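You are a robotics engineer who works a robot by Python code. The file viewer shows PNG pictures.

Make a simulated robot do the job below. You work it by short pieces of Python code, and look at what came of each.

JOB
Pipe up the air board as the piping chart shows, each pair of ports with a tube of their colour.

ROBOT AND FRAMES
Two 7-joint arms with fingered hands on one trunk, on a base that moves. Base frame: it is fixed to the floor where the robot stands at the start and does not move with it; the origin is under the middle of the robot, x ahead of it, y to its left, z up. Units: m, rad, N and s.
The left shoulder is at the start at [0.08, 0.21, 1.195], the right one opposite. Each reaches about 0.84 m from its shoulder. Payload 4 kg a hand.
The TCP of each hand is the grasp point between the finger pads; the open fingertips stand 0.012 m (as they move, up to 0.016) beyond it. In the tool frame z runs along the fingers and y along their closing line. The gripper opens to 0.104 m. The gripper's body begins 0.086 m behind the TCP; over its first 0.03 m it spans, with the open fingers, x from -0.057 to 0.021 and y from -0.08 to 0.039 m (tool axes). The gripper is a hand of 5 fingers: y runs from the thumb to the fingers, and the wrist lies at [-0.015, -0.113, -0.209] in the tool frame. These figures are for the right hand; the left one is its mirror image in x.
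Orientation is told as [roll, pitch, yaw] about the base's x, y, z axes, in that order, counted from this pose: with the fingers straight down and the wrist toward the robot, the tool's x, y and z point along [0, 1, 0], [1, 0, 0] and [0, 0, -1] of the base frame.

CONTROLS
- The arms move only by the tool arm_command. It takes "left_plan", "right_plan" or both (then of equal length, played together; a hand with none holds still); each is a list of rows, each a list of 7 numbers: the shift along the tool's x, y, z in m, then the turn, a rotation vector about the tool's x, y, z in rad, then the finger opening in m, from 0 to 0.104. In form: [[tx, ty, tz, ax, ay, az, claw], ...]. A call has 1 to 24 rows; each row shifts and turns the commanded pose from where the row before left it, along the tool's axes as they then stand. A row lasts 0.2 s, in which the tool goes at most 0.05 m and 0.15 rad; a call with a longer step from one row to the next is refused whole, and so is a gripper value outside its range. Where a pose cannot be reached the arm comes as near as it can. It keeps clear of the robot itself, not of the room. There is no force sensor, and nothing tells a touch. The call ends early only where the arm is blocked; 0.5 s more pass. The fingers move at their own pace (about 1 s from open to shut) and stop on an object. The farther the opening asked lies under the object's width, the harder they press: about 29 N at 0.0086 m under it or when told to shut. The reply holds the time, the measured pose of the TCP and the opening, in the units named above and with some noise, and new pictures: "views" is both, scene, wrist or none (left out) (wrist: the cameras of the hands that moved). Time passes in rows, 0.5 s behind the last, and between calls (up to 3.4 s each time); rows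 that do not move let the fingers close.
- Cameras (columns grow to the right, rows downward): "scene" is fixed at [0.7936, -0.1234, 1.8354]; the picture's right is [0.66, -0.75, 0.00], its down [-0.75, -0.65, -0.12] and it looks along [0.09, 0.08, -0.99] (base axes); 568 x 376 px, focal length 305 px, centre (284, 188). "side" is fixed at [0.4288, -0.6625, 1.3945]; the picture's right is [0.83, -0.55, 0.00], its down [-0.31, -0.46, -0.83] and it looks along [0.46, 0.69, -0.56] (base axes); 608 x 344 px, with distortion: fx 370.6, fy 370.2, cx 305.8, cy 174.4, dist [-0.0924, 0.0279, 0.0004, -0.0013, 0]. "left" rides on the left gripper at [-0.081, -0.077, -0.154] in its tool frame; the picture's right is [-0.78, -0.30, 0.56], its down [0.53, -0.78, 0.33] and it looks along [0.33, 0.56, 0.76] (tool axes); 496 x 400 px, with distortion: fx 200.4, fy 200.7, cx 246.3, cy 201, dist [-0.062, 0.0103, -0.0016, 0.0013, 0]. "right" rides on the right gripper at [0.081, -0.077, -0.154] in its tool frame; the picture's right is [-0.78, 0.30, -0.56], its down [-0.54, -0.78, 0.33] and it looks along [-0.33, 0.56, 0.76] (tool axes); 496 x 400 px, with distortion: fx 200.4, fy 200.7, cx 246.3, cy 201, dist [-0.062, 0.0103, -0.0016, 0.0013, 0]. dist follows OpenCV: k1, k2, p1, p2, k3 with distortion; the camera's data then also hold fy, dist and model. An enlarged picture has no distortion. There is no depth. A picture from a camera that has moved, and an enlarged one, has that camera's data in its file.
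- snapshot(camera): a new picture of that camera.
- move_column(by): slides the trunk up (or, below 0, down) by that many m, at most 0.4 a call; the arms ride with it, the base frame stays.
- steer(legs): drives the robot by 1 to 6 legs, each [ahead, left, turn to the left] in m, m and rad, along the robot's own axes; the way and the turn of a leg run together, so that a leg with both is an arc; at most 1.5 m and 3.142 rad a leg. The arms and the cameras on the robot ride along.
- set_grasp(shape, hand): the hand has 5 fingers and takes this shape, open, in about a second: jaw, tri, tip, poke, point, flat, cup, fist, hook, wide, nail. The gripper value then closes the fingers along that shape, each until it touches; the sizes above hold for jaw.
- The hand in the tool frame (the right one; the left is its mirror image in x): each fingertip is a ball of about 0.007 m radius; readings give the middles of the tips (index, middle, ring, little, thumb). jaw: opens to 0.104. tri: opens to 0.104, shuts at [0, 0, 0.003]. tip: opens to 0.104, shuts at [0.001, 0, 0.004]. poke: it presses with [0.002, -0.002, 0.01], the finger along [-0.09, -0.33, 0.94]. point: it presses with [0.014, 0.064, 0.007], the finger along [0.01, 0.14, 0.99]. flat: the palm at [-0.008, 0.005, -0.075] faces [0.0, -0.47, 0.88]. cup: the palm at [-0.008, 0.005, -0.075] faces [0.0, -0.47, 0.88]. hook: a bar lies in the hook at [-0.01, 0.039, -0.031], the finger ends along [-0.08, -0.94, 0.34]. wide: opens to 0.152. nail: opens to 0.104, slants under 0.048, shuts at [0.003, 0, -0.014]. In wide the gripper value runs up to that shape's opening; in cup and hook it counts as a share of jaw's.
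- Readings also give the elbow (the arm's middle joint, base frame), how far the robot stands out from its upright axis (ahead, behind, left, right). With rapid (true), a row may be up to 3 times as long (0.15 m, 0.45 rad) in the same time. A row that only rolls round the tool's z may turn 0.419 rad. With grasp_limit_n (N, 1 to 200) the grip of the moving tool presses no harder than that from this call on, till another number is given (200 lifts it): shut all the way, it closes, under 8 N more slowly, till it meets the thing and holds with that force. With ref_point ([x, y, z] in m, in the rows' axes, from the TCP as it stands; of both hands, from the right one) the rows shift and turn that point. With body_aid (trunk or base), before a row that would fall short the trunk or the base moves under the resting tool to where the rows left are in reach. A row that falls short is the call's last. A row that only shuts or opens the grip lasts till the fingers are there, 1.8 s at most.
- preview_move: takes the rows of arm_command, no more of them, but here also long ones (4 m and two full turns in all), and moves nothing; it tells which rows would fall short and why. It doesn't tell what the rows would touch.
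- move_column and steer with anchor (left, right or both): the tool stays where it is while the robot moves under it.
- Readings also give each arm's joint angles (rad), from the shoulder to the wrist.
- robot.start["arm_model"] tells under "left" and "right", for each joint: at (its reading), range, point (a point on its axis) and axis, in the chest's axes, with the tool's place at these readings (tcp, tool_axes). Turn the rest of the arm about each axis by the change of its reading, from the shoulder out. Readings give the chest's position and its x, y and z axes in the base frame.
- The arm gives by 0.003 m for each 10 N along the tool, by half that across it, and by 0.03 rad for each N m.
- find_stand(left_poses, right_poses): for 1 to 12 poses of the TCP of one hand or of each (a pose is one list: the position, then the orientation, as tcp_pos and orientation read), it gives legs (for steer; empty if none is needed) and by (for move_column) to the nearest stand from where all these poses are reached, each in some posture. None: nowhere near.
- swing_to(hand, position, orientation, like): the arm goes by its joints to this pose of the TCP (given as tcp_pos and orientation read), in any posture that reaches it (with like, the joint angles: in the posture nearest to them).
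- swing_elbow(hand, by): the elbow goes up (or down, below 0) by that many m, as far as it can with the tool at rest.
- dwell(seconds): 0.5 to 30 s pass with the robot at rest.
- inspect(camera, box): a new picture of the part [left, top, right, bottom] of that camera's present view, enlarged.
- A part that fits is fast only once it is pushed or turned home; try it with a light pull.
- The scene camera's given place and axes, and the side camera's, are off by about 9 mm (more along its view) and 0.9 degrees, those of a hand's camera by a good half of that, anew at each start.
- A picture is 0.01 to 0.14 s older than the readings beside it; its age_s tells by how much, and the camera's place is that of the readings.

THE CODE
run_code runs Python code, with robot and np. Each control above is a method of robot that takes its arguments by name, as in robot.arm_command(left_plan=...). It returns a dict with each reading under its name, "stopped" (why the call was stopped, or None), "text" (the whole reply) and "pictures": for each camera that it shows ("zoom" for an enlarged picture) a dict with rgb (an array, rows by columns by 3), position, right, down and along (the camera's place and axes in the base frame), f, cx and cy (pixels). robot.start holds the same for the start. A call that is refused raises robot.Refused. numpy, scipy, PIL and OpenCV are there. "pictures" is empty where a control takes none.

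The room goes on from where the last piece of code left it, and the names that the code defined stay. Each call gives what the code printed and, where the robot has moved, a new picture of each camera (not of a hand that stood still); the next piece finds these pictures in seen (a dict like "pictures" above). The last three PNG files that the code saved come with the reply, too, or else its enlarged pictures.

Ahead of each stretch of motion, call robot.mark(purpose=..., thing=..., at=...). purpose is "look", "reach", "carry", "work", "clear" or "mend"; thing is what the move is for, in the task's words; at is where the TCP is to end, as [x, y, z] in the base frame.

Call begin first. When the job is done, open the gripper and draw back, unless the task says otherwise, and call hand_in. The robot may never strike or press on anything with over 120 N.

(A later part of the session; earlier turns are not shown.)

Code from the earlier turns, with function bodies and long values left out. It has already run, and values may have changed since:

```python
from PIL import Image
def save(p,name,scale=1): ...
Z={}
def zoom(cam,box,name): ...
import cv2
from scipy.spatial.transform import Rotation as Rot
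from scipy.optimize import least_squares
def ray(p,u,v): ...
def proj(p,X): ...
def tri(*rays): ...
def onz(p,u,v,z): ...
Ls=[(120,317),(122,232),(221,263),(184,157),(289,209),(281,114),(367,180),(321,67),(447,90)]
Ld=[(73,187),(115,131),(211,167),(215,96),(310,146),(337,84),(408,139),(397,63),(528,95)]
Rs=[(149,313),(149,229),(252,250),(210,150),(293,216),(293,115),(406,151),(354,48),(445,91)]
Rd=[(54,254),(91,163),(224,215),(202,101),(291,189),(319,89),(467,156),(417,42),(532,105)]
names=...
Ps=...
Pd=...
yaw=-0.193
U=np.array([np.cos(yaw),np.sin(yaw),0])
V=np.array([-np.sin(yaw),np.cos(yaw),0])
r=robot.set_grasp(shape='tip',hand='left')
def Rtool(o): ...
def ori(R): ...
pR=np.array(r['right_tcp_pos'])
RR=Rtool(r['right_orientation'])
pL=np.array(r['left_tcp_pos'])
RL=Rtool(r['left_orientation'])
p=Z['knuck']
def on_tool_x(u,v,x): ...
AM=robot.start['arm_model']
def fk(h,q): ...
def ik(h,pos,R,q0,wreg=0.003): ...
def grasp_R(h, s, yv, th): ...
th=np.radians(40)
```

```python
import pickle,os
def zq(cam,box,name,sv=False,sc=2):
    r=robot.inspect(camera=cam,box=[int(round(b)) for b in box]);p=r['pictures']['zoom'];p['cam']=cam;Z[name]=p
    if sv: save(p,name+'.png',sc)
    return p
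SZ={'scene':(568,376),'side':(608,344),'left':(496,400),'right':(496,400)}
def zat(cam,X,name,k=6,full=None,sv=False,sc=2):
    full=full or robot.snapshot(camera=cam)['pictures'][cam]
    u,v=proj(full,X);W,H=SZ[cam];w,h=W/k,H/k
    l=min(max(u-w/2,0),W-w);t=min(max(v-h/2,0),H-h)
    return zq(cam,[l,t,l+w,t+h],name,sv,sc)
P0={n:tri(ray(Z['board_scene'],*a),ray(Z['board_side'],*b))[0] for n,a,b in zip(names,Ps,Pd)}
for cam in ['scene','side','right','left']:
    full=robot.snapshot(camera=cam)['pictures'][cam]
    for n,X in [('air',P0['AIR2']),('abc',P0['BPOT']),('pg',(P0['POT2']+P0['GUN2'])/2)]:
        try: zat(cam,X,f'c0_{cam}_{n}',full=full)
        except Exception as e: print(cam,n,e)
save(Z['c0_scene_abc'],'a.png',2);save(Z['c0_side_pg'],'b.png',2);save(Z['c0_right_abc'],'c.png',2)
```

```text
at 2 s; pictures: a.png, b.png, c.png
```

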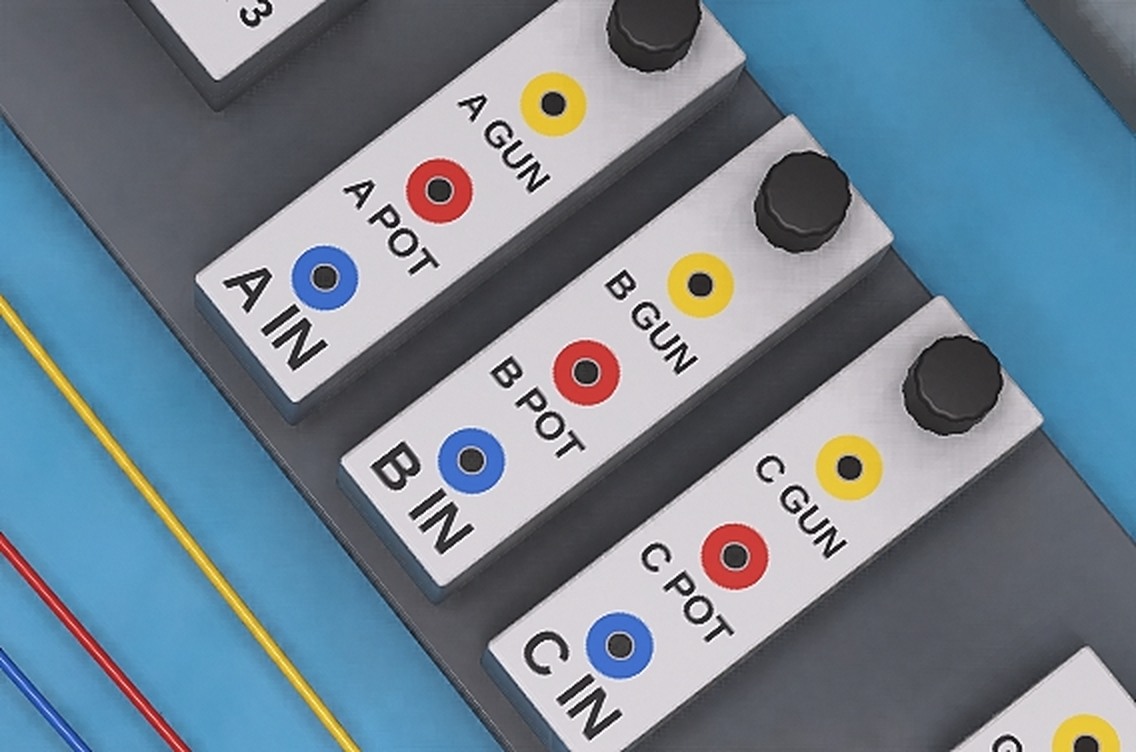

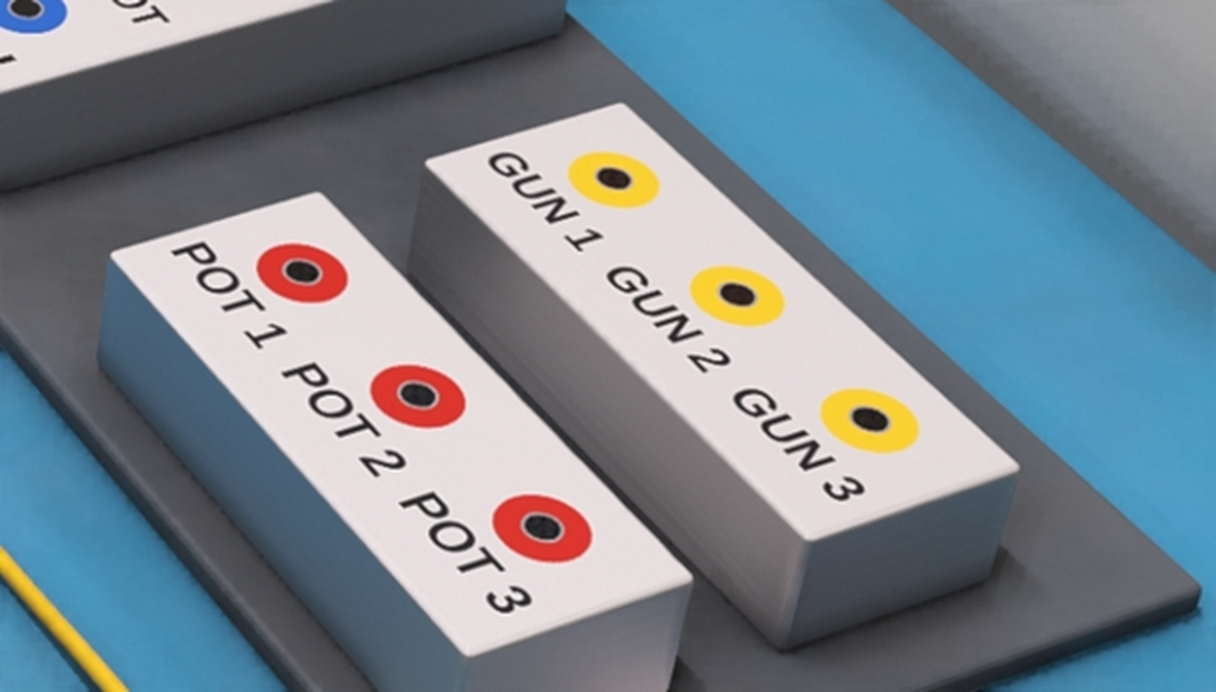

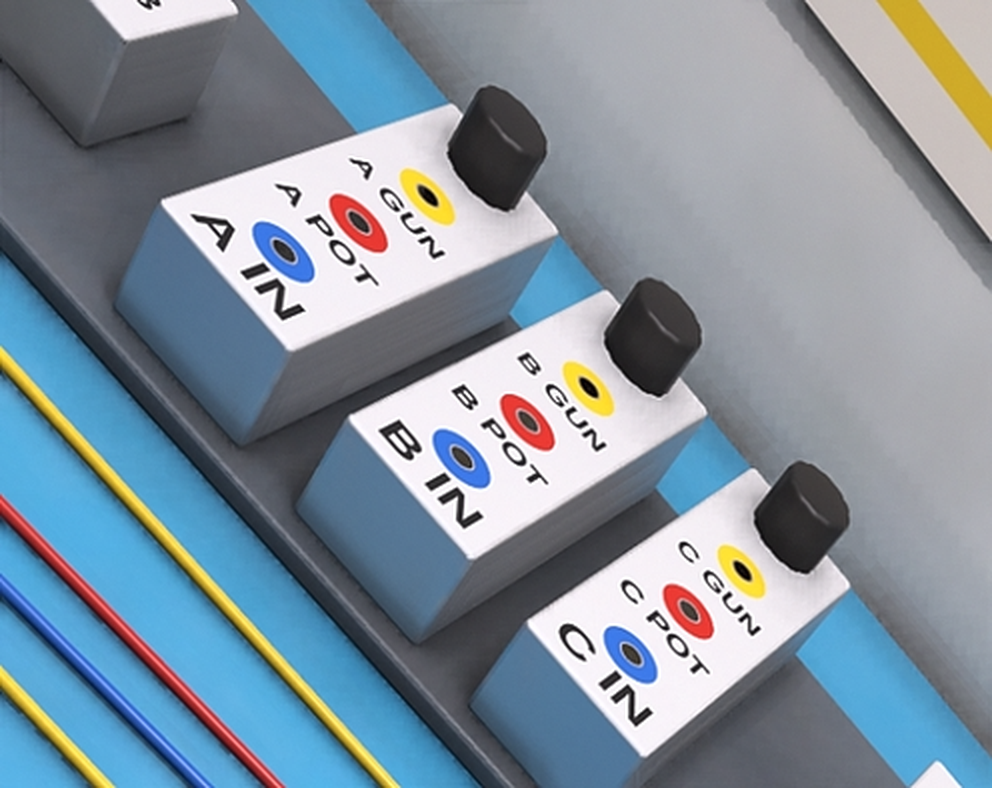

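```python
COL={n:('b' if ('AIR' in n or n.endswith('IN')) else 'r' if 'POT' in n else 'y') for n in names}
def cmask(rgb,c):
    a=np.asarray(rgb).astype(np.uint8);h=cv2.cvtColor(a,cv2.COLOR_RGB2HSV).astype(int);H,S,Vv=h[...,0],h[...,1],h[...,2]
    if c=='b': return ((H>=106)&(H<=125)&(S>110)&(Vv>50)).astype(np.uint8)
    if c=='r': return (((H<=8)|(H>=168))&(S>110)&(Vv>50)).astype(np.uint8)
    if c=='y': return ((H>=17)&(H<=35)&(S>100)&(Vv>70)).astype(np.uint8)
def blobs(p,c,openk=0,minA=30):
    m=cmask(p['rgb'],c)
    if openk>1: m=cv2.morphologyEx(m,cv2.MORPH_OPEN,cv2.getStructuringElement(cv2.MORPH_ELLIPSE,(openk|1,openk|1)))
    out=[]
    for cn in cv2.findContours(m,cv2.RETR_EXTERNAL,cv2.CHAIN_APPROX_NONE)[0]:
        hl=cv2.convexHull(cn);M=cv2.moments(hl)
        if M['m00']<minA: continue
        x,y,w,h=cv2.boundingRect(cn)
        if x<=0 or y<=0 or x+w>=m.shape[1] or y+h>=m.shape[0]: continue
        out.append(dict(c=np.array([M['m10']/M['m00'],M['m01']/M['m00']]),A=M['m00'],sol=cv2.contourArea(cn)/M['m00'],cn=cn,hl=hl))
    return out
def find_ports(p,PP,pc=None,tol=0.02):
    pc=pc or p;res={}
    B={c:blobs(p,c) for c in 'bry'}
    for n,X in PP.items():
        d=X-pc['position'];dep=d@pc['along']
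        if dep<0.05: continue
        uv=proj(pc,X);s=pc['f']/dep
        a=np.linspace(0,2*np.pi,24,endpoint=False);ring=proj(pc,X+0.0095*np.stack([np.cos(a),np.sin(a),0*a],1))
        A=cv2.contourArea(ring.astype(np.float32))
        c=[b for b in B[COL[n]] if np.linalg.norm(b['c']-uv)<tol*s and 0.72<b['A']/A<1.25 and b['sol']>0.9]
        if c:
            b=min(c,key=lambda b:np.linalg.norm(b['c']-uv))
            e=cv2.fitEllipse(b['cn'])
            if abs(np.pi*e[1][0]*e[1][1]/4/b['A']-1)<0.06: res[n]=b['c']
    return res
for k in list(Z):
    if k.startswith('c0_'):
        f=find_ports(Z[k],P0);print(k,{n:np.round(f[n]-proj(Z[k],P0[n]),1).tolist() for n in f})
TC='brybrybry'
G0={}
for i,(a,b) in enumerate(zip(Ls,Ld)): G0['L%d'%(i+1)]=tri(ray(Z['plugsL_scene'],*a),ray(Z['plugsL_side'],*b))[0]
for i,(a,b) in enumerate(zip(Rs,Rd)): G0['R%d'%(i+1)]=tri(ray(Z['plugsR_scene'],*a),ray(Z['plugsR_side'],*b))[0]
def find_plugs(p,GG,pc=None,tol=0.015):
    pc=pc or p;res={}
    for n,X in GG.items():
        dep=(X-pc['position'])@pc['along']
        if dep<0.05: continue
        uv=proj(pc,X);s=pc['f']/dep
        if not(0<uv[0]<p['rgb'].shape[1] and 0<uv[1]<p['rgb'].shape[0]): continue
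        B=blobs(p,TC[int(n[1])-1],openk=int(0.006*s))
        c=[b for b in B if np.linalg.norm(b['c']-uv)<tol*s and 2.5e-4<b['A']/s**2<9e-4 and b['sol']>0.8]
        if c: res[n]=min(c,key=lambda b:np.linalg.norm(b['c']-uv))['c']
    return res
for cam in ['scene','side','right','left']:
    full=robot.snapshot(camera=cam)['pictures'][cam]
    for n,X in [('La',G0['L3']/2+G0['L2']/2),('Lb',G0['L7']/2+G0['L8']/2),('Ra',G0['R3']/2+G0['R2']/2),('Rb',G0['R7']/2+G0['R8']/2)]:
        p=zat(cam,X,f'c0_{cam}_{n}',full=full)
        f=find_plugs(p,G0);print(cam,n,{m:np.round(f[m]-proj(p,G0[m]),1).tolist() for m in f})
```

```text
c0_scene_air {'AIR1': [10.6, -2.6], 'AIR2': [10.0, -1.8], 'AIR3': [9.0, -3.1], 'AGUN': [10.1, -2.1]}
c0_scene_abc {'AIN': [9.4, -1.7], 'APOT': [9.6, -1.5], 'AGUN': [9.8, -2.1], 'BIN': [10.4, -1.3], 'BPOT': [9.7, -1.9], 'BGUN': [9.9, -2.9], 'CIN': [10.3, 0.0], 'CPOT': [9.8, -1.3], 'CGUN': [10.1, -2.7]}
c0_scene_pg {'CIN': [10.3, 0.1], 'POT1': [9.3, -1.8], 'POT2': [8.8, -1.3], 'POT3': [8.3, -0.5], 'GUN1': [10.8, -1.7], 'GUN2': [11.1, -1.8], 'GUN3': [10.4, -1.6]}
c0_side_air {'AIR1': [-11.8, -0.3], 'AIR2': [-12.6, 0.1], 'AIR3': [-13.3, 2.4], 'AIN': [-11.7, 0.3], 'APOT': [-12.6, 0.4], 'AGUN': [-13.1, 1.4]}
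c0_side_abc {'AIR3': [-13.2, 2.1], 'AIN': [-11.7, -0.3], 'APOT': [-12.3, -0.0], 'AGUN': [-13.1, 0.9], 'BIN': [-10.5, -0.0], 'BPOT': [-12.2, 1.1], 'BGUN': [-12.8, 2.7], 'CIN': [-10.5, 0.1], 'CPOT': [-12.2, 1.7], 'CGUN': [-12.6, 1.4]}
c0_side_pg {'POT1': [-11.2, 0.3], 'POT2': [-11.9, -0.1], 'POT3': [-12.7, 1.2], 'GUN1': [-11.4, 1.4], 'GUN2': [-11.3, 2.3], 'GUN3': [-12.7, -0.1]}
c0_right_air {'AIR1': [21.7, 7.4], 'AIR2': [19.7, 7.7], 'AIR3': [14.9, 9.1], 'AIN': [16.9, 7.2], 'APOT': [15.9, 7.1], 'AGUN': [14.2, 7.7]}
c0_right_abc {'AIN': [17.8, 7.5], 'APOT': [17.0, 7.7], 'AGUN': [15.2, 8.2], 'BIN': [17.2, 7.9], 'BPOT': [13.9, 8.1], 'BGUN': [11.7, 9.2], 'CIN': [15.6, 7.8], 'CPOT': [12.5, 8.4], 'CGUN': [11.3, 7.8]}
c0_right_pg {'CIN': [16.0, 8.3], 'CPOT': [12.6, 8.9], 'POT1': [10.4, 7.5], 'POT2': [9.5, 7.1], 'POT3': [8.1, 8.1], 'GUN1': [9.8, 8.3], 'GUN2': [8.2, 8.5], 'GUN3': [8.1, 7.1]}
c0_left_air {'AIR1': [4.9, -27.6], 'AIR2': [6.0, -25.4], 'AIR3': [7.6, -17.9], 'AIN': [8.5, -20.9]}
c0_left_abc {'AIN': [8.0, -20.5], 'APOT': [7.9, -19.7], 'AGUN': [7.9, -17.1], 'BIN': [9.2, -18.0]}
c0_left_pg {}
scene La {'L1': [7.4, -2.2], 'L2': [6.6, -3.5], 'L3': [6.7, -3.4], 'L4': [7.4, -4.3], 'L5': [7.4, -2.8], 'L6': [7.2, -3.2], 'L7': [7.8, -2.8]}
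scene Lb {'L2': [6.9, -3.0], 'L3': [6.4, -3.8], 'L4': [7.7, -3.6], 'L5': [7.8, -2.5], 'L6': [7.3, -2.9], 'L7': [7.9, -2.8], 'L8': [8.0, -2.7], 'L9': [8.1, -3.4]}
scene Ra {'R1': [4.9, -2.0], 'R2': [4.6, -1.9], 'R3': [5.4, -1.8], 'R4': [6.1, -1.2], 'R5': [5.2, -1.8], 'R6': [6.0, -1.2], 'R7': [6.7, -0.9]}
scene Rb {'R2': [4.4, -2.1], 'R4': [6.1, -1.1], 'R5': [5.1, -1.8], 'R6': [6.0, -1.4], 'R7': [6.6, -0.9], 'R8': [7.2, -1.9], 'R9': [7.2, -0.4]}
side La {'L1': [-9.2, -1.7], 'L4': [-10.6, -4.7], 'L7': [-12.5, -2.8]}
side Lb {'L4': [-11.0, -4.7], 'L7': [-12.9, -2.6]}
side Ra {'R1': [-7.4, -1.1], 'R2': [-9.4, -2.3], 'R3': [-9.5, -1.3], 'R4': [-9.7, -0.8], 'R5': [-11.7, -0.8], 'R6': [-11.8, -2.2]}
side Rb {'R5': [-11.6, -0.7], 'R6': [-12.0, -2.0], 'R7': [-13.3, -3.1], 'R8': [-13.0, -3.3], 'R9': [-13.7, -1.5]}
right La {'L1': [28.5, 5.3], 'L2': [28.0, 3.2], 'L3': [22.8, 4.5], 'L4': [27.7, 2.9], 'L5': [24.3, 2.0], 'L6': [23.4, 2.4], 'L8': [24.3, 3.4]}
right Lb {'L3': [23.5, 3.7], 'L4': [28.0, 2.8], 'L5': [24.6, 1.9], 'L6': [23.8, 1.8], 'L7': [22.0, 5.7], 'L8': [23.9, 1.6], 'L9': [20.0, 2.6]}
right Ra {'R1': [9.7, 6.5], 'R2': [12.0, 5.9], 'R3': [9.9, 6.7], 'R4': [11.9, 8.1], 'R5': [7.5, 8.0], 'R6': [11.4, 6.9], 'R7': [8.8, 7.5], 'R9': [10.0, 7.3]}
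right Rb {'R2': [11.9, 6.0], 'R4': [11.5, 8.3], 'R5': [7.6, 7.7], 'R6': [10.8, 6.3], 'R7': [8.6, 7.1], 'R8': [10.6, 6.7], 'R9': [9.7, 7.1]}
left La {'L1': [7.4, -34.0], 'L2': [3.2, -35.1], 'L3': [4.0, -31.1]}
left Lb {'L3': [3.8, -29.8], 'L7': [6.9, -26.4], 'L9': [2.4, -28.5]}
left Ra {}
left Rb {}
at 2 s; pictures: 056_zoom.png, 057_zoom.png, 058_zoom.png
```

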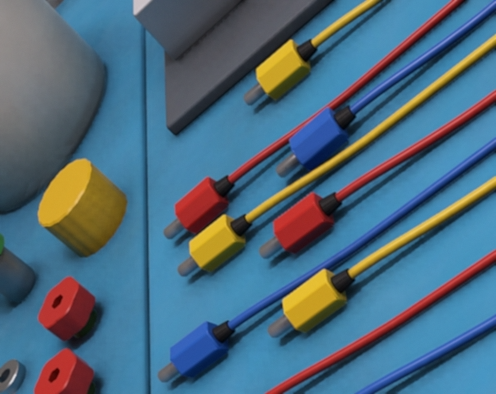

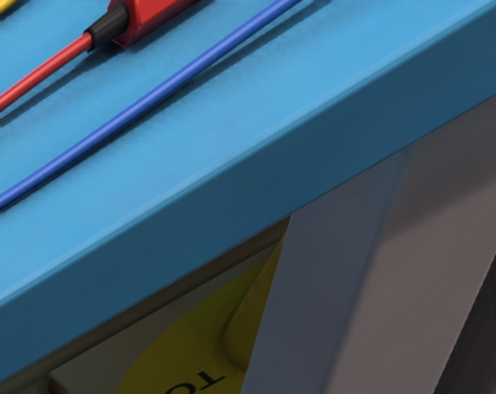

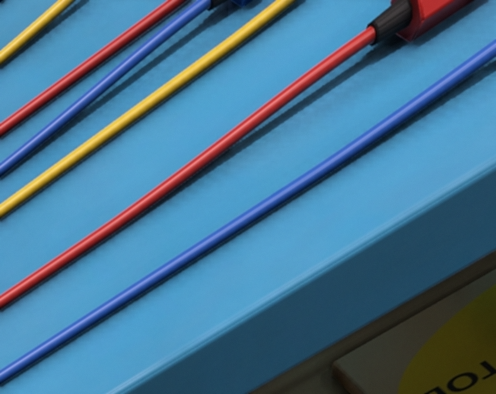

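```python
goal=0.41*U+0.15*V
d=goal[:2]-np.array([0.0022,0]);a=yaw+0.002
c,s=np.cos(-a/2+0.002),np.sin(-a/2+0.002)
leg=np.array([c*d[0]-s*d[1],s*d[0]+c*d[1]])/np.sinc(a/2/np.pi)
print(goal,leg)
robot.mark(purpose='reach',thing='yellow tube',at=[0.889,-0.274,0.80])
r=robot.steer(legs=[[float(leg[0]),float(leg[1]),float(a)]])
print(r['text'])
```

```text
[0.4312 0.0686 0.    ] [0.4209 0.1102]
t: 4.8
left_tcp_pos: [0.9087, 0.1581, 0.8748]
left_orientation: [0.001, 0.001, -0.194]
left_gripper_width: 0.104
left_shape: tip
left_fingertips: [[0.0004, 0.0585, 0.0017], [0.0087, -0.0028, -0.0474], [0.0249, -0.0064, -0.055], [0.0357, -0.0076, -0.0615], [-0.0009, -0.0601, 0.0017]]
left_joint angles: [-0.038, 0.152, -0.024, 2.032, -0.035, -1.538, 0.052]
left_elbow: [0.5711, 0.2518, 0.8951]
right_tcp_pos: [0.8296, -0.1513, 0.9837]
right_orientation: [0.001, -0.001, -0.192]
right_gripper_width: 0.1039
right_shape: tip
right_fingertips: [[-0.0002, 0.0581, 0.0018], [-0.0088, -0.0026, -0.0476], [-0.0243, -0.0072, -0.0559], [-0.0369, -0.0083, -0.0617], [0.0001, -0.0604, 0.0032]]
right_joint angles: [-0.115, 0.489, -0.124, 2.161, -0.098, -2.012, 0.173]
right_elbow: [0.588, -0.1646, 0.9226]
trunk travel left (down, up): [-0.57, 0.27]
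robot x, y, heading: [0.4313, 0.069, -0.191]
stands out: [0.52, 0.27, 0.277, 0.282]
chest position: [0.4298, 0.0688, 1.1947]
chest axes: [[0.9815, -0.1916, -0.0003], [0.1916, 0.9815, 0.0002], [0.0002, -0.0002, 1.0]]
at 5 s; pictures: scene, right, left, side
```

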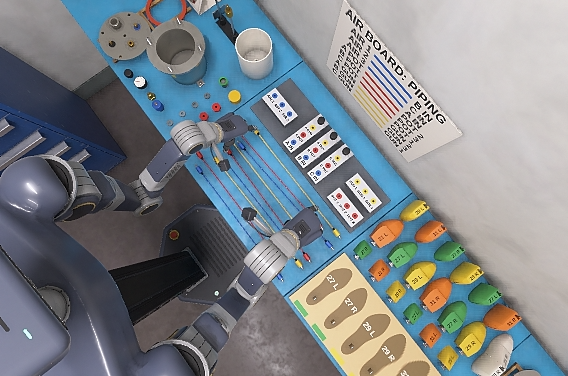

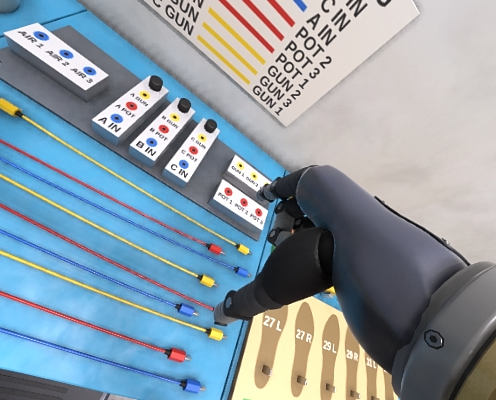

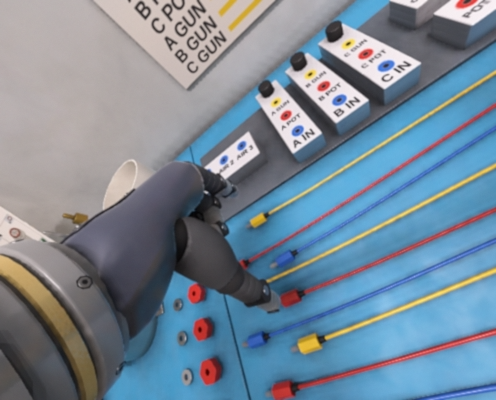

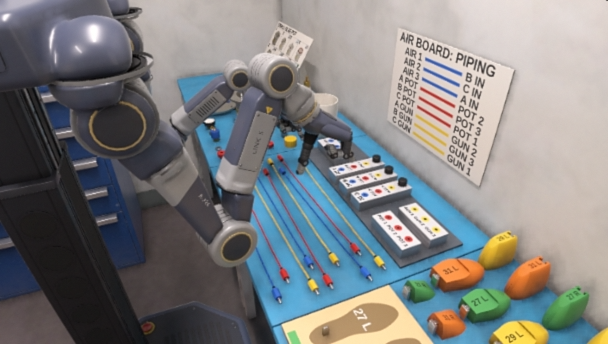

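```python
def grab_set(tag,cam,targets,k=3.5):
    full=robot.snapshot(camera=cam)['pictures'][cam];W,H=SZ[cam];out=[]
    for n,X in targets:
        if (X-full['position'])@full['along']<0.05: continue
        u,v=proj(full,X)
        if not(-10<u<W+10 and -10<v<H+10): continue
        zat(cam,X,f'{tag}_{cam}_{n}',k=k,full=full);out.append(f'{tag}_{cam}_{n}')
    return out
TG=[('air',P0['AIR2']),('a',P0['APOT']),('abc',P0['BPOT']),('c',P0['CPOT']),('pg',(P0['POT2']+P0['GUN2'])/2),('La',(G0['L2']+G0['L3'])/2),('Lb',(G0['L7']+G0['L9'])/2),('Lc',G0['L5']),('Ra',(G0['R2']+G0['R3'])/2),('Rb',(G0['R7']+G0['R8'])/2),('Rc',G0['R5'])]
new=grab_set('c1','right',TG)+grab_set('c1','left',TG)
OBS=[]
CAL={c:np.zeros(6) for c in SZ}
def corr(p,x=None):
    x=CAL[p['cam']] if x is None else x
    R=np.stack([p['right'],p['down'],p['along']],1)
    Uu,_,Vt=np.linalg.svd(R);R=Uu@Vt
    R2=R@Rot.from_rotvec(x[3:]).as_matrix()
    q=dict(p);q['position']=np.array(p['position'])+R@x[:3];q['right'],q['down'],q['along']=R2.T
    return q
def add_obs(k,PP,GG,tol=0.02,pc=None):
    p=Z[k];f=find_ports(p,PP,pc,tol);g=find_plugs(p,GG,pc,min(tol,0.018)) if GG else {}
    o={**f,**g}
    if o: OBS.append((k,{n:v+0.5 for n,v in o.items()}))
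    return o
for k in Z:
    if k.startswith('c0_') or k.startswith('c1_'):
        o=add_obs(k,P0,G0)
        if k.startswith('c1_'): print(k,list(o))
def BA(PP,GG,verbose=True):
    pn=list(PP);gn=list(GG);cams=list(SZ)
    hp=[k for k,o in OBS if Z[k]['cam'] in('left','right')]
    grp=sorted({k.split('_')[0]+'_'+Z[k]['cam'] for k in hp})
    x0=np.r_[np.concatenate([CAL[c] for c in cams]),np.concatenate([PP[n][:2] for n in pn]),np.mean([PP[n][2] for n in pn]),np.concatenate([GG[n][:2] for n in gn]),np.mean([GG[n][2] for n in gn]),np.zeros(6*len(grp))]
    def un(x):
        C={c:x[6*i:6*i+6] for i,c in enumerate(cams)};j=24
        X={n:np.r_[x[j+2*i:j+2*i+2],x[j+2*len(pn)]] for i,n in enumerate(pn)};j+=2*len(pn)+1
        X.update({n:np.r_[x[j+2*i:j+2*i+2],x[j+2*len(gn)]] for i,n in enumerate(gn)});j+=2*len(gn)+1
        E={g:x[j+6*i:j+6*i+6] for i,g in enumerate(grp)}
        return C,X,E
    def f(x,det=False):
        C,X,E=un(x);res=[];D=[]
        for k,o in OBS:
            cam=Z[k]['cam'];e=E.get(k.split('_')[0]+'_'+cam,0)
            q=corr(Z[k],C[cam]+e);ns=list(o);XX=np.array([X[n] for n in ns])
            dep=(XX-q['position'])@q['along']
            d=(np.atleast_2d(proj(q,XX))-np.array([o[n] for n in ns]))*dep[:,None]/q['f']
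            sg=np.array([(0.0003 if n in PP else 0.0007) for n in ns])
            if cam in('left','right'): sg=np.hypot(sg,0.001*dep)
            res.append((d/sg[:,None]).ravel());D.append((k,ns,d))
        for c in cams:
            s=1 if c in('scene','side') else 0.55
            res.append(C[c]/(s*np.array([.006,.006,.009,.01,.01,.01])))
        for g in grp: res.append(E[g]/np.array([.0005]*3+[.0007]*3))
        return D if det else np.concatenate(res)
    s=least_squares(f,x0,loss='soft_l1',x_scale=0.001)
    C,X,E=un(s.x);CAL.update({c:v.copy() for c,v in C.items()})
    cov=np.linalg.inv(s.jac.T@s.jac);sd=np.sqrt(np.diag(cov))
    if verbose:
        for i,c in enumerate(cams): print(c,C[c],'sd',sd[6*i:6*i+6])
        print('sd pts',sd[24:28],sd[24+2*len(pn)],sd[24+2*len(pn)+1+2*len(gn)])
        for k,ns,d in f(s.x,True):
            m=np.linalg.norm(d,axis=1)*1e3
            if m.max()>1.3: print(k,[(n,round(v,1)) for n,v in zip(ns,m) if v>1.3])
        for g in grp: print(g,E[g])
    return {n:X[n] for n in pn},{n:X[n] for n in gn}
PP,GG=BA(P0,G0)
for n,X in {**PP,**GG}.items(): print(n,X,round(X@U,4),round(X@V,4))
save(Z['c1_right_abc'],'a.png',1.5);save(Z['c1_left_Lb'],'b.png',1.5)
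```

```text
c1_right_air ['AIR1', 'AIR2', 'AIR3', 'APOT']
c1_right_a ['AIR2', 'AIR3', 'AIN', 'APOT', 'AGUN', 'BIN', 'BPOT', 'BGUN', 'CPOT']
c1_right_abc ['AIN', 'APOT', 'AGUN', 'BIN', 'BPOT', 'BGUN', 'CIN', 'CPOT', 'CGUN']
c1_right_c ['APOT', 'AGUN', 'BIN', 'BPOT', 'BGUN', 'CIN', 'CPOT', 'CGUN', 'POT1', 'GUN1', 'GUN2']
c1_right_pg ['CIN', 'CPOT', 'CGUN', 'POT1', 'POT2', 'POT3', 'GUN1', 'GUN2']
c1_right_Ra ['R1', 'R2', 'R3', 'R4']
c1_right_Rb ['POT3', 'R6', 'R7', 'R8', 'R9']
c1_right_Rc ['R2', 'R3', 'R4', 'R6', 'R7']
c1_left_air ['AIR2', 'AIR3', 'APOT']
c1_left_a ['AIR2', 'AIR3', 'AIN', 'APOT', 'AGUN', 'BIN', 'BPOT', 'BGUN']
c1_left_abc ['AIN', 'APOT', 'AGUN', 'BIN', 'BPOT', 'BGUN', 'CIN', 'CPOT', 'CGUN']
c1_left_c ['BIN', 'BPOT', 'BGUN', 'CIN', 'CPOT', 'CGUN']
c1_left_La ['L3', 'L4', 'L5']
c1_left_Lb ['L7', 'L9']
c1_left_Lc ['L3', 'L4', 'L5']
scene [ 0.0047  0.0025  0.0106 -0.0022 -0.0058 -0.0022] sd [0.0038 0.0038 0.0041 0.003  0.0029 0.0021]
side [ 0.0019  0.0066 -0.0003  0.0051  0.0056  0.0048] sd [0.0026 0.0035 0.0032 0.001  0.0021 0.0016]
left [-0.0031  0.0024 -0.0078 -0.0073  0.0092 -0.0028] sd [0.0032 0.0028 0.004  0.0018 0.0017 0.0017]
right [ 0.0007 -0.0018  0.0029 -0.0005 -0.0054 -0.002 ] sd [0.0027 0.0028 0.0039 0.0016 0.0015 0.0018]
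sd pts [0.0037 0.0033 0.0036 0.0032] 0.0038540898246252563 0.0038395159815158143
c0_left [ 0.0001 -0.0001 -0.0001  0.0003  0.0001  0.    ]
c0_right [-0.0002 -0.0002 -0.0002  0.0005 -0.0006 -0.0001]
c1_left [-0.0001  0.0002  0.0001 -0.0003 -0.     -0.    ]
c1_right [ 0.0002  0.0002  0.0003 -0.0006  0.0005  0.0001]
AIR1 [1.1077 0.1952 0.8021] 1.0497 0.404
AIR2 [1.0997 0.154  0.8021] 1.0497 0.3621
AIR3 [1.0917 0.1128 0.8021] 1.0498 0.3201
AIN [1.0248 0.0361 0.8021] 0.9989 0.232
APOT [1.0659 0.0281 0.8021] 1.0408 0.232
AGUN [1.1071 0.0201 0.8021] 1.0827 0.2321
BIN [ 1.0118 -0.0306  0.8021] 0.9989 0.164
BPOT [ 1.053  -0.0386  0.8021] 1.0409 0.1641
BGUN [ 1.0942 -0.0466  0.8021] 1.0828 0.1641
CIN [ 0.9989 -0.0972  0.8021] 0.999 0.0962
CPOT [ 1.0401 -0.1052  0.8021] 1.0409 0.0962
CGUN [ 1.0812 -0.1131  0.8021] 1.0828 0.0963
POT1 [ 0.9851 -0.2005  0.8021] 1.0053 -0.0078
POT2 [ 0.9771 -0.2416  0.8021] 1.0053 -0.0497
POT3 [ 0.9691 -0.2827  0.8021] 1.0053 -0.0915
GUN1 [ 1.0634 -0.2155  0.8021] 1.085 -0.0076
GUN2 [ 1.0554 -0.2567  0.8021] 1.085 -0.0495
GUN3 [ 1.0475 -0.2977  0.8021] 1.0851 -0.0913
L1 [0.7398 0.225  0.7709] 0.6829 0.3627
L2 [0.779  0.2612 0.7709] 0.7145 0.4057
L3 [0.8047 0.2027 0.7709] 0.7509 0.3533
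L4 [0.8383 0.2644 0.7709] 0.772 0.4203
L5 [0.8563 0.1936 0.7709] 0.8033 0.3542
L6 [0.897  0.2383 0.7709] 0.8346 0.4059
L7 [0.9004 0.1701 0.7709] 0.851 0.3396
L8 [0.9347 0.2395 0.7709] 0.8714 0.4143
L9 [0.9754 0.1718 0.7709] 0.9243 0.3556
R1 [ 0.6525 -0.2234  0.7709] 0.6833 -0.0941
R2 [ 0.6925 -0.1878  0.7709] 0.7157 -0.0515
R3 [ 0.7269 -0.2478  0.7709] 0.7609 -0.1038
R4 [ 0.7571 -0.185   0.7709] 0.7786 -0.0363
R5 [ 0.7605 -0.253   0.7709] 0.7949 -0.1024
R6 [ 0.8097 -0.2105  0.7709] 0.835 -0.0513
R7 [ 0.8413 -0.2822  0.7709] 0.8798 -0.1156
R8 [ 0.8704 -0.2124  0.7709] 0.8949 -0.0415
R9 [ 0.8882 -0.2766  0.7709] 0.9248 -0.1011
at 5 s; pictures: a.png, b.png
```

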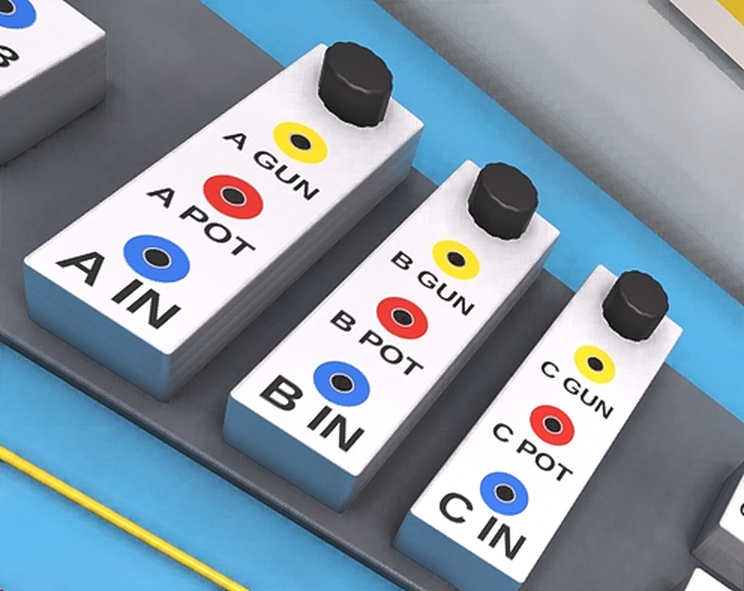

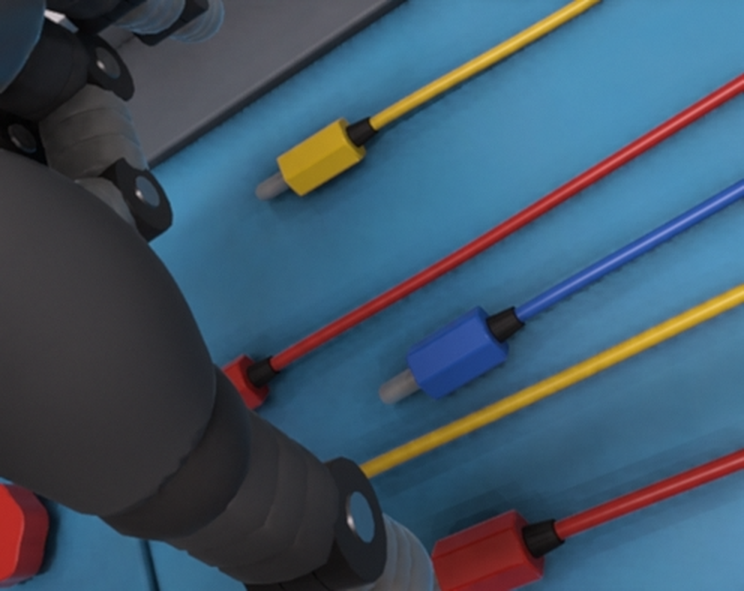

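```python
DIM=dict(R=0.009,L=0.025,sr=0.003,sl=0.015,bl=0.008)
def hexpts(c,Q,R=None,L=None):
    R=R or DIM['R'];L=L or DIM['L'];a=np.arange(6)*np.pi/3;ch=0.0007
    P=[np.stack([np.full(6,x),rr*np.cos(a),rr*np.sin(a)],1) for x,rr in[(-L/2,R-ch),(-L/2+ch,R),(L/2-ch,R),(L/2,R-ch)]]
    return np.concatenate(P)@Q.T+c      # Q columns: stem axis, vertex direction, third
def cylpts(c,Q,x0,x1,r0,r1=None):
    r1=r1 or r0;a=np.linspace(0,2*np.pi,20,endpoint=False)
    return np.concatenate([np.stack([np.full(20,x),r*np.cos(a),r*np.sin(a)],1) for x,r in[(x0,r0),(x1,r1)]])@Q.T+c
from scipy.spatial import ConvexHull
def sdist(P2,pts):
    e=ConvexHull(P2).equations
    return (pts@e[:,:2].T+e[:,2]).max(1)
def contour_for(pc,col,X,tol=0.012,minfrac=0.2):
    s=pc['f']/((X-pc['position'])@pc['along']);uv=proj(pc,X)
    B=[b for b in blobs(pc,col,openk=0) ]
    m=cmask(pc['rgb'],col);k=int(0.0052*s)|1
    mo=cv2.morphologyEx(m,cv2.MORPH_OPEN,cv2.getStructuringElement(cv2.MORPH_ELLIPSE,(k,k)))
    n,lab,st,ce=cv2.connectedComponentsWithStats(mo)
    c=[i for i in range(1,n) if np.linalg.norm(ce[i]-uv)<tol*s and st[i,4]>minfrac*4e-4*s*s]
    if not c: return None,s
    i=min(c,key=lambda i:np.linalg.norm(ce[i]-uv));k2=int(0.003*s)|1
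    mm=cv2.dilate((lab==i).astype(np.uint8),np.ones((k2,k2),np.uint8))&m
    cn=max(cv2.findContours(mm,cv2.RETR_EXTERNAL,cv2.CHAIN_APPROX_NONE)[0],key=cv2.contourArea)[:,0].astype(float)+0.5
    H,W=m.shape;cn=cn[(cn[:,0]>2)&(cn[:,0]<W-2)&(cn[:,1]>2)&(cn[:,1]<H-2)]
    return cn[::max(1,len(cn)//120)],s
def flatQ(a):
    s=np.array([np.cos(a),np.sin(a),0]);y=np.array([-np.sin(a),np.cos(a),0]);return np.stack([s,y,np.cross(s,y)],1)
def fit_flat(n,keys,X0,free=False):
    a0=yaw+(np.pi/2 if n[0]=='L' else -np.pi/2);D=[]
    for k in keys:
        pc=corr(Z[k]);cn,s=contour_for(pc,TC[int(n[1])-1],X0,0.006,0.5)
        if cn is not None: D.append((pc,cn,s))
    def f(x):
        P=hexpts(np.r_[x[:2],x[2] if free else X0[2]],flatQ(x[3]),*(x[4:] if free else ()))
        return np.concatenate([(sdist(proj(pc,P),cn)+0.5)/s/0.0003 for pc,cn,s in D])
    x0=np.r_[X0,a0,DIM['R'],DIM['L']] if free else np.r_[X0,a0]
    o=least_squares(f,x0,loss='cauchy',x_scale=np.array([.001,.001,.001,.05,.001,.001])[:len(x0)],diff_step=None)
    return o.x,a0,len(D)
GA={}
for n in GG:
    keys=[k for k,o in OBS if n in o]
    x,a0,nd=fit_flat(n,keys,GG[n],True);GA[n]=x[3]
    print(n,nd,np.round((x[:3]-GG[n])*1e3,1),'yaw',round(np.degrees(x[3]-a0),1),'R,L',x[4:])
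def overlay(pc,c,Q,img=None,sc=2,colr=(255,255,255)):
    if img is None: img=cv2.resize(np.asarray(pc['rgb']).astype(np.uint8),None,fx=sc,fy=sc,interpolation=cv2.INTER_CUBIC)
    L=DIM['L']
    for P in [hexpts(c,Q),cylpts(c,Q,L/2,L/2+DIM['sl'],DIM['sr']),cylpts(c,Q,-L/2-DIM['bl'],-L/2,0.0025,0.0035)]:
        P2=proj(pc,P)*sc-0.5;h=P2[ConvexHull(P2).vertices]
        cv2.polylines(img,[np.round(h*16).astype(np.int32)],True,colr,1,cv2.LINE_AA,4)
    return img
for k,nm in [('c0_side_Rb','a.png'),('c0_scene_Rb','b.png')]:
    pc=corr(Z[k]);img=None
    for n in ['R6','R7','R8','R9']: img=overlay(pc,GG[n],flatQ(GA[n]),img)
    Image.fromarray(img).save(nm)
```

```text
L1 4 [ 0.4  0.1 -1.4] yaw 1.2 R,L [0.0082 0.0238]
L2 4 [ 0.2 -0.3 -0.5] yaw 0.4 R,L [0.0073 0.0236]
L3 8 [-0.  -0.4 -0.5] yaw 0.8 R,L [0.0075 0.0237]
L4 10 [ 0.6 -0.1 -1.7] yaw 0.5 R,L [0.0082 0.0241]
L5 7 [-0.  -0.9  0.4] yaw -1.4 R,L [0.0077 0.0235]
L6 6 [ 0.2 -0.4 -0.2] yaw 1.2 R,L [0.007  0.0235]
L7 8 [ 0.6 -0.2 -1.3] yaw 2.9 R,L [0.0084 0.0239]
L8 4 [ 1.  -0.8 -1.1] yaw 2.9 R,L [0.0071 0.0221]
L9 7 [ 0.  -0.  -0.4] yaw -0.6 R,L [0.0075 0.0225]
R1 4 [ 0.2 -0.2 -0.9] yaw -0.2 R,L [0.0082 0.0235]
R2 7 [ 0.2  0.  -0.7] yaw -0.2 R,L [0.0078 0.0234]
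R3 5 [ 0.2  0.2 -0.8] yaw 1.0 R,L [0.0078 0.023 ]
R4 7 [ 0.3 -0.2 -1.4] yaw 0.8 R,L [0.0084 0.024 ]
R5 6 [ 0.1 -0.4 -0.4] yaw -1.5 R,L [0.0078 0.0233]
R6 8 [ 0.2 -0.1 -0.7] yaw -0.4 R,L [0.0078 0.0234]
R7 7 [ 0.4 -0.3 -1.1] yaw 3.4 R,L [0.0083 0.0237]
R8 6 [ 0.3 -0.1 -0.7] yaw 3.1 R,L [0.0078 0.0236]
R9 5 [ 0.2 -0.2 -0.9] yaw 0.4 R,L [0.0078 0.0232]
at 5 s; pictures: a.png, b.png
```

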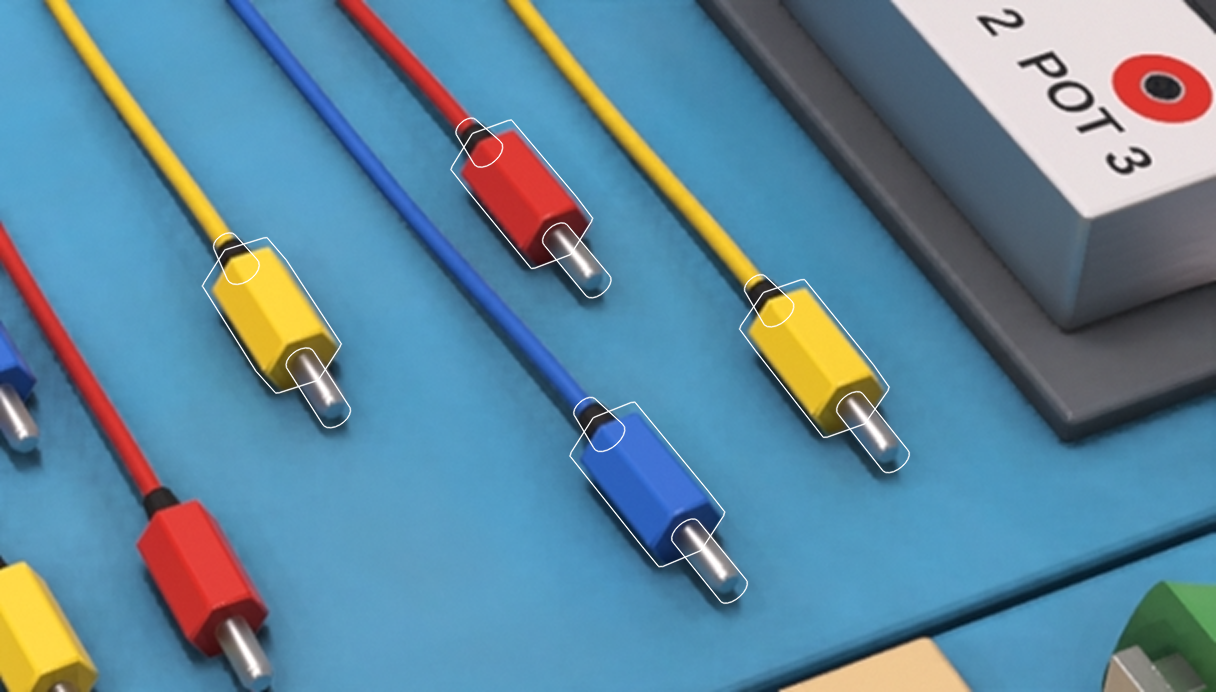

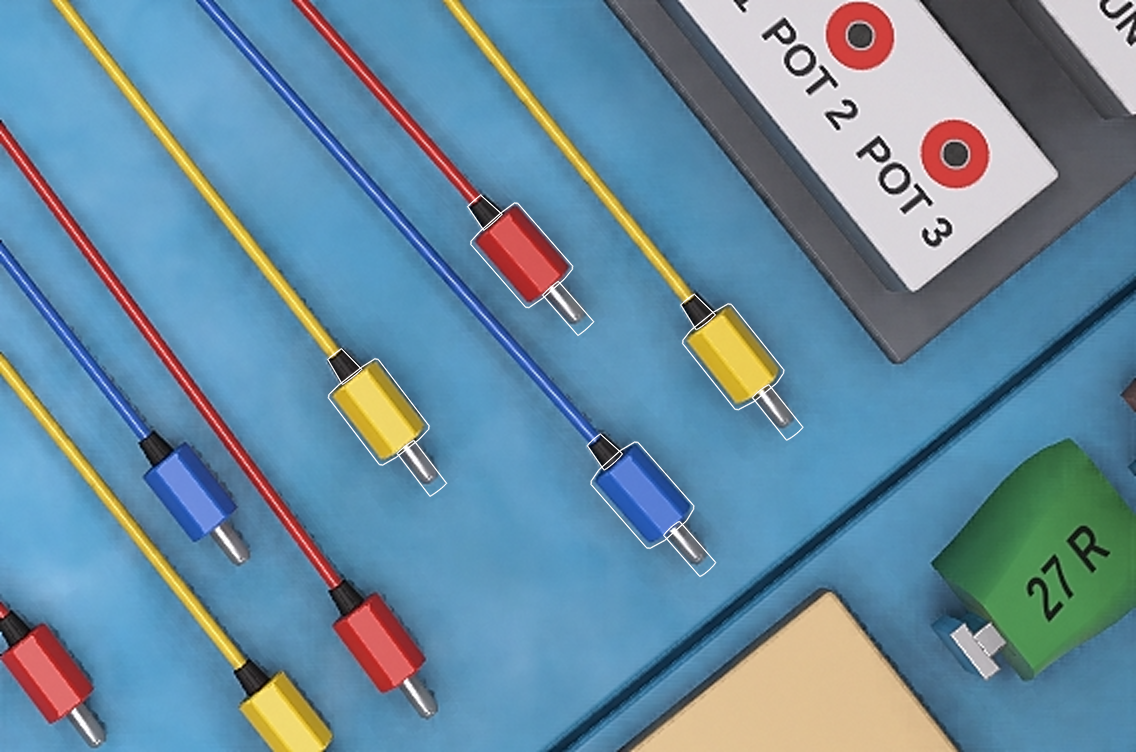

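```python
DIM.update(R=0.0081,L=0.024,sl=0.014)
from scipy.spatial.transform import Slerp
from scipy.interpolate import CubicSpline
ST={'r':r}
Zv=np.array([0,0,1.])
HS=('left','right')
def B(u,v,z): return u*U+v*V+z*Zv
def uvz(X): X=np.asarray(X);return np.array([X@U,X@V,X[2]])
def pose(h,r=None):
    r=r or ST['r'];return np.array(r[h+'_tcp_pos']),Rtool(r[h+'_orientation'])
def ease(n,a=0.3):
    t=np.linspace(0,1,400);v=np.minimum(1,np.minimum(t,1-t)/a);v=np.sin(v*np.pi/2)+0.08
    s=np.r_[0,np.cumsum((v[1:]+v[:-1])/2)];s/=s[-1]
    return np.interp(np.linspace(0,1,n+1),t,s)
def path(way,n,ts=None,a=0.3):
    # way: list of (p,R), the first is the start; smooth curve through them
    P=np.array([w[0] for w in way]);Rs=Rot.from_matrix(np.array([w[1] for w in way]))
    if ts is None:
        d=np.linalg.norm(np.diff(P,axis=0),axis=1)/0.05+(Rs[:-1].inv()*Rs[1:]).magnitude()/0.15*0.7+1e-6
        ts=np.r_[0,np.cumsum(d)]/d.sum()
    from scipy.interpolate import PchipInterpolator
    s=ease(n,a);Pu=np.array([uvz(p) for p in P]);Pi=PchipInterpolator(ts,Pu)(s)
    rv=PchipInterpolator(ts,(Rs*Rs[0].inv()).as_rotvec())(s)
    return [(B(*p),(Rot.from_rotvec(v)*Rs[0]).as_matrix()) for p,v in zip(Pi,rv)]
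def rows(pp,claw):
    claw=np.broadcast_to(claw,(len(pp)-1,));out=[]
    for (p,R),(p2,R2),c in zip(pp[:-1],pp[1:],claw):
        out.append([float(v) for v in np.r_[R.T@(p2-p),Rot.from_matrix(R.T@R2).as_rotvec(),c]])
    return out
def maxstep(rw): a=np.array(rw);return np.linalg.norm(a[:,:3],axis=1).max(),np.linalg.norm(a[:,3:6],axis=1).max()
def brief(r):
    print('t',r['t'],'stopped',r['stopped'],'chest',r['chest position'])
    for h in HS: print(' ',h,'uvz',uvz(r[h+'_tcp_pos']),'ori',r[h+'_orientation'],'w',r[h+'_gripper_width'],'tips',r[h+'_fingertips'][0],r[h+'_fingertips'][4],'elb',uvz(r[h+'_elbow']).round(2))
def go(plans,views='none',**kw):
    r=robot.arm_command(**{h+'_plan':p for h,p in plans.items()},views=views,**kw);ST['r']=r;brief(r)
    ex=[l for l in r['text'].split('\n') if not any(l.startswith(k) for k in('t:','left_','right_','trunk','robot x','stands','chest'))]
    if ex: print(ex)
    return r
def preview(plans):
    r=robot.preview_move(**{h+'_plan':p for h,p in plans.items()});print(r['text'][:700]);return r
TH=np.radians(40)
PINCH=np.array([0.0,0,0.003])
def pick_pose(h,n,back=0.002,up=0.001,th=None):
    Q=flatQ(GA[n]);s=Q[:,0];yv=Q[:,1]*np.sign(Q[:,1]@U)
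    R=grasp_R(h,s,yv,th or TH)
    return GG[n]-back*s+up*Zv-R@PINCH,R
T9={'left':pick_pose('left','L9'),'right':pick_pose('right','R9')}
plans={}
for h in HS:
    p,R=T9[h];pp=path([pose(h),(p+0.045*Zv,R)],11)
    plans[h]=rows(pp,np.linspace(0.09,0.034,11));print(h,maxstep(plans[h]),uvz(p),ori(R))
preview(plans)
```

```text
left (np.float64(0.009897882170570802), np.float64(0.09929302828334349)) [0.9243 0.3513 0.7738] [ 0.8727  0.     -0.2038]
right (np.float64(0.0242595783183619), np.float64(0.09951622189631532)) [ 0.9247 -0.0968  0.7738] [-0.8727  0.     -0.186 ]
every row is in reach
left fingertips at the last pose, as now bent (base frame): [[1.032, 0.157, 0.817], [0.966, 0.139, 0.855], [0.963, 0.143, 0.873], [0.962, 0.145, 0.886], [0.916, 0.181, 0.817]]
right fingertips at the last pose, as now bent (base frame): [[0.947, -0.285, 0.817], [0.893, -0.243, 0.856], [0.888, -0.246, 0.873], [0.886, -0.249, 0.886], [0.831, -0.264, 0.818]]
at 5 s; pictures: scene, side
```

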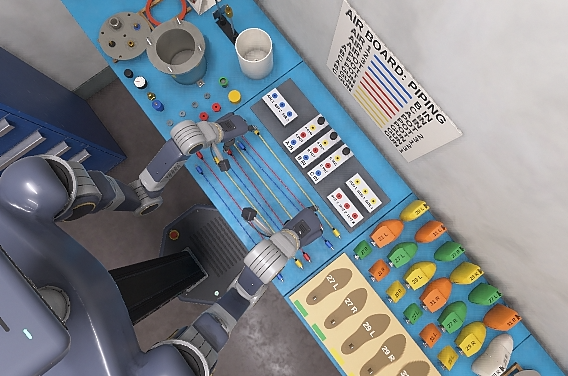

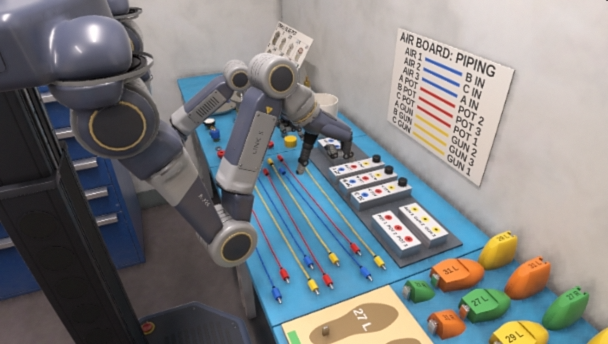

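```python
pc=corr(Z['c0_side_pg'])
print('POT block',[uvz(onz(pc,u/2,v/2,0.802)) for u,v in[(112,253),(467,655),(692,580),(319,192)]])
pc=corr(Z['c0_scene_abc'])
print('A block',[uvz(onz(pc,u/2,v/2,0.802)) for u,v in[(196,278),(296,402),(745,55)]],'knob',uvz(onz(pc,803/2,190/2,0.82)))
robot.mark(purpose='reach',thing='yellow tube',at=T9['right'][0].tolist())
r=go(plans)
TG2=TG+[('L9',GG['L9']),('R9',GG['R9'])]
new=grab_set('c2','right',TG2)+grab_set('c2','left',TG2)
for k in new: print(k,list(add_obs(k,PP,GG,0.012,corr(Z[k]))))
PP,GG=BA(PP,GG)
for n in ['AIR1','CGUN','GUN1','L9','R9']: print(n,uvz({**PP,**GG}[n]))
save(Z['c2_left_L9'],'a.png',1.5);save(Z['c2_right_R9'],'b.png',1.5)
```

```text
POT block [array([0.9719, 0.0136, 0.802 ]), array([ 0.9717, -0.1145,  0.802 ]), array([ 1.0236, -0.1146,  0.802 ]), array([1.0239, 0.0139, 0.802 ])]
A block [array([0.9696, 0.2549, 0.802 ]), array([0.9699, 0.2085, 0.802 ]), array([1.1357, 0.2097, 0.802 ])] knob [1.1181 0.1656 0.82  ]
t 8.1 stopped None chest [0.4312, 0.0681, 1.1946]
  left uvz [0.9243 0.3513 0.8179] ori [0.873, 0.002, -0.199] w 0.0357 tips [-0.0008, 0.0246, 0.0029] [0.0004, -0.0248, 0.0031] elb [0.55 0.35 0.9 ]
  right uvz [ 0.9249 -0.0978  0.8188] ori [-0.872, 0.003, -0.181] w 0.0355 tips [-0.0001, 0.0227, 0.0043] [0.0, -0.0248, 0.0031] elb [ 0.54 -0.06  0.9 ]
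["left joints allow a turn about the tool's z of: [2.618, -1.571]", "right joints allow a turn about the tool's z of: [1.745, -2.793]"]
c2_right_pg ['POT1', 'POT2', 'GUN2']
c2_right_Rb ['R8']
c2_right_Rc ['R6']
c2_right_R9 ['R8']
c2_left_air []
c2_left_a ['AIN', 'APOT', 'AGUN']
c2_left_Lb ['L7']
c2_left_Lc ['L5', 'L6']
c2_left_L9 []
scene [ 0.0045  0.0017  0.0116 -0.0033 -0.0061 -0.0028] sd [0.0034 0.0033 0.0015 0.0029 0.0028 0.0017]
side [0.0021 0.007  0.0001 0.0047 0.0048 0.0049] sd [0.0023 0.0014 0.0018 0.001  0.0018 0.0014]
left [-0.0022  0.003  -0.0073 -0.0079  0.0091 -0.0036] sd [0.0012 0.0022 0.0018 0.0016 0.0016 0.0014]
right [-0.0002 -0.0011  0.0032 -0.0007 -0.0055 -0.0024] sd [0.0011 0.0022 0.0016 0.0014 0.0013 0.0015]
sd pts [0.003  0.0011 0.003  0.001 ] 0.0007385439273431091 0.0007514022615663828
c0_left_Lb [('L7', np.float64(1.3))]
c2_left_Lc [('L5', np.float64(1.4))]
c0_left [ 0.     -0.0003 -0.0002  0.0004  0.      0.0001]
c0_right [ 0.     -0.0005 -0.0002  0.0007 -0.0005 -0.0001]
c1_left [-0.0003  0.0003  0.     -0.0003 -0.      0.0001]
c1_right [ 0.0003  0.0001  0.0003 -0.0003  0.0005 -0.0001]
c2_left [ 0.0002  0.      0.0001 -0.0001  0.0001 -0.0003]
c2_right [-0.0004  0.0003 -0.     -0.0002 -0.0001  0.0002]
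AIR1 [1.0488 0.4041 0.8011]
CGUN [1.0822 0.0965 0.8011]
GUN1 [ 1.0845 -0.0074  0.8011]
L9 [0.9234 0.3556 0.7701]
R9 [ 0.9242 -0.101   0.7701]
at 8 s; pictures: scene, right, left, side, a.png, b.png
```

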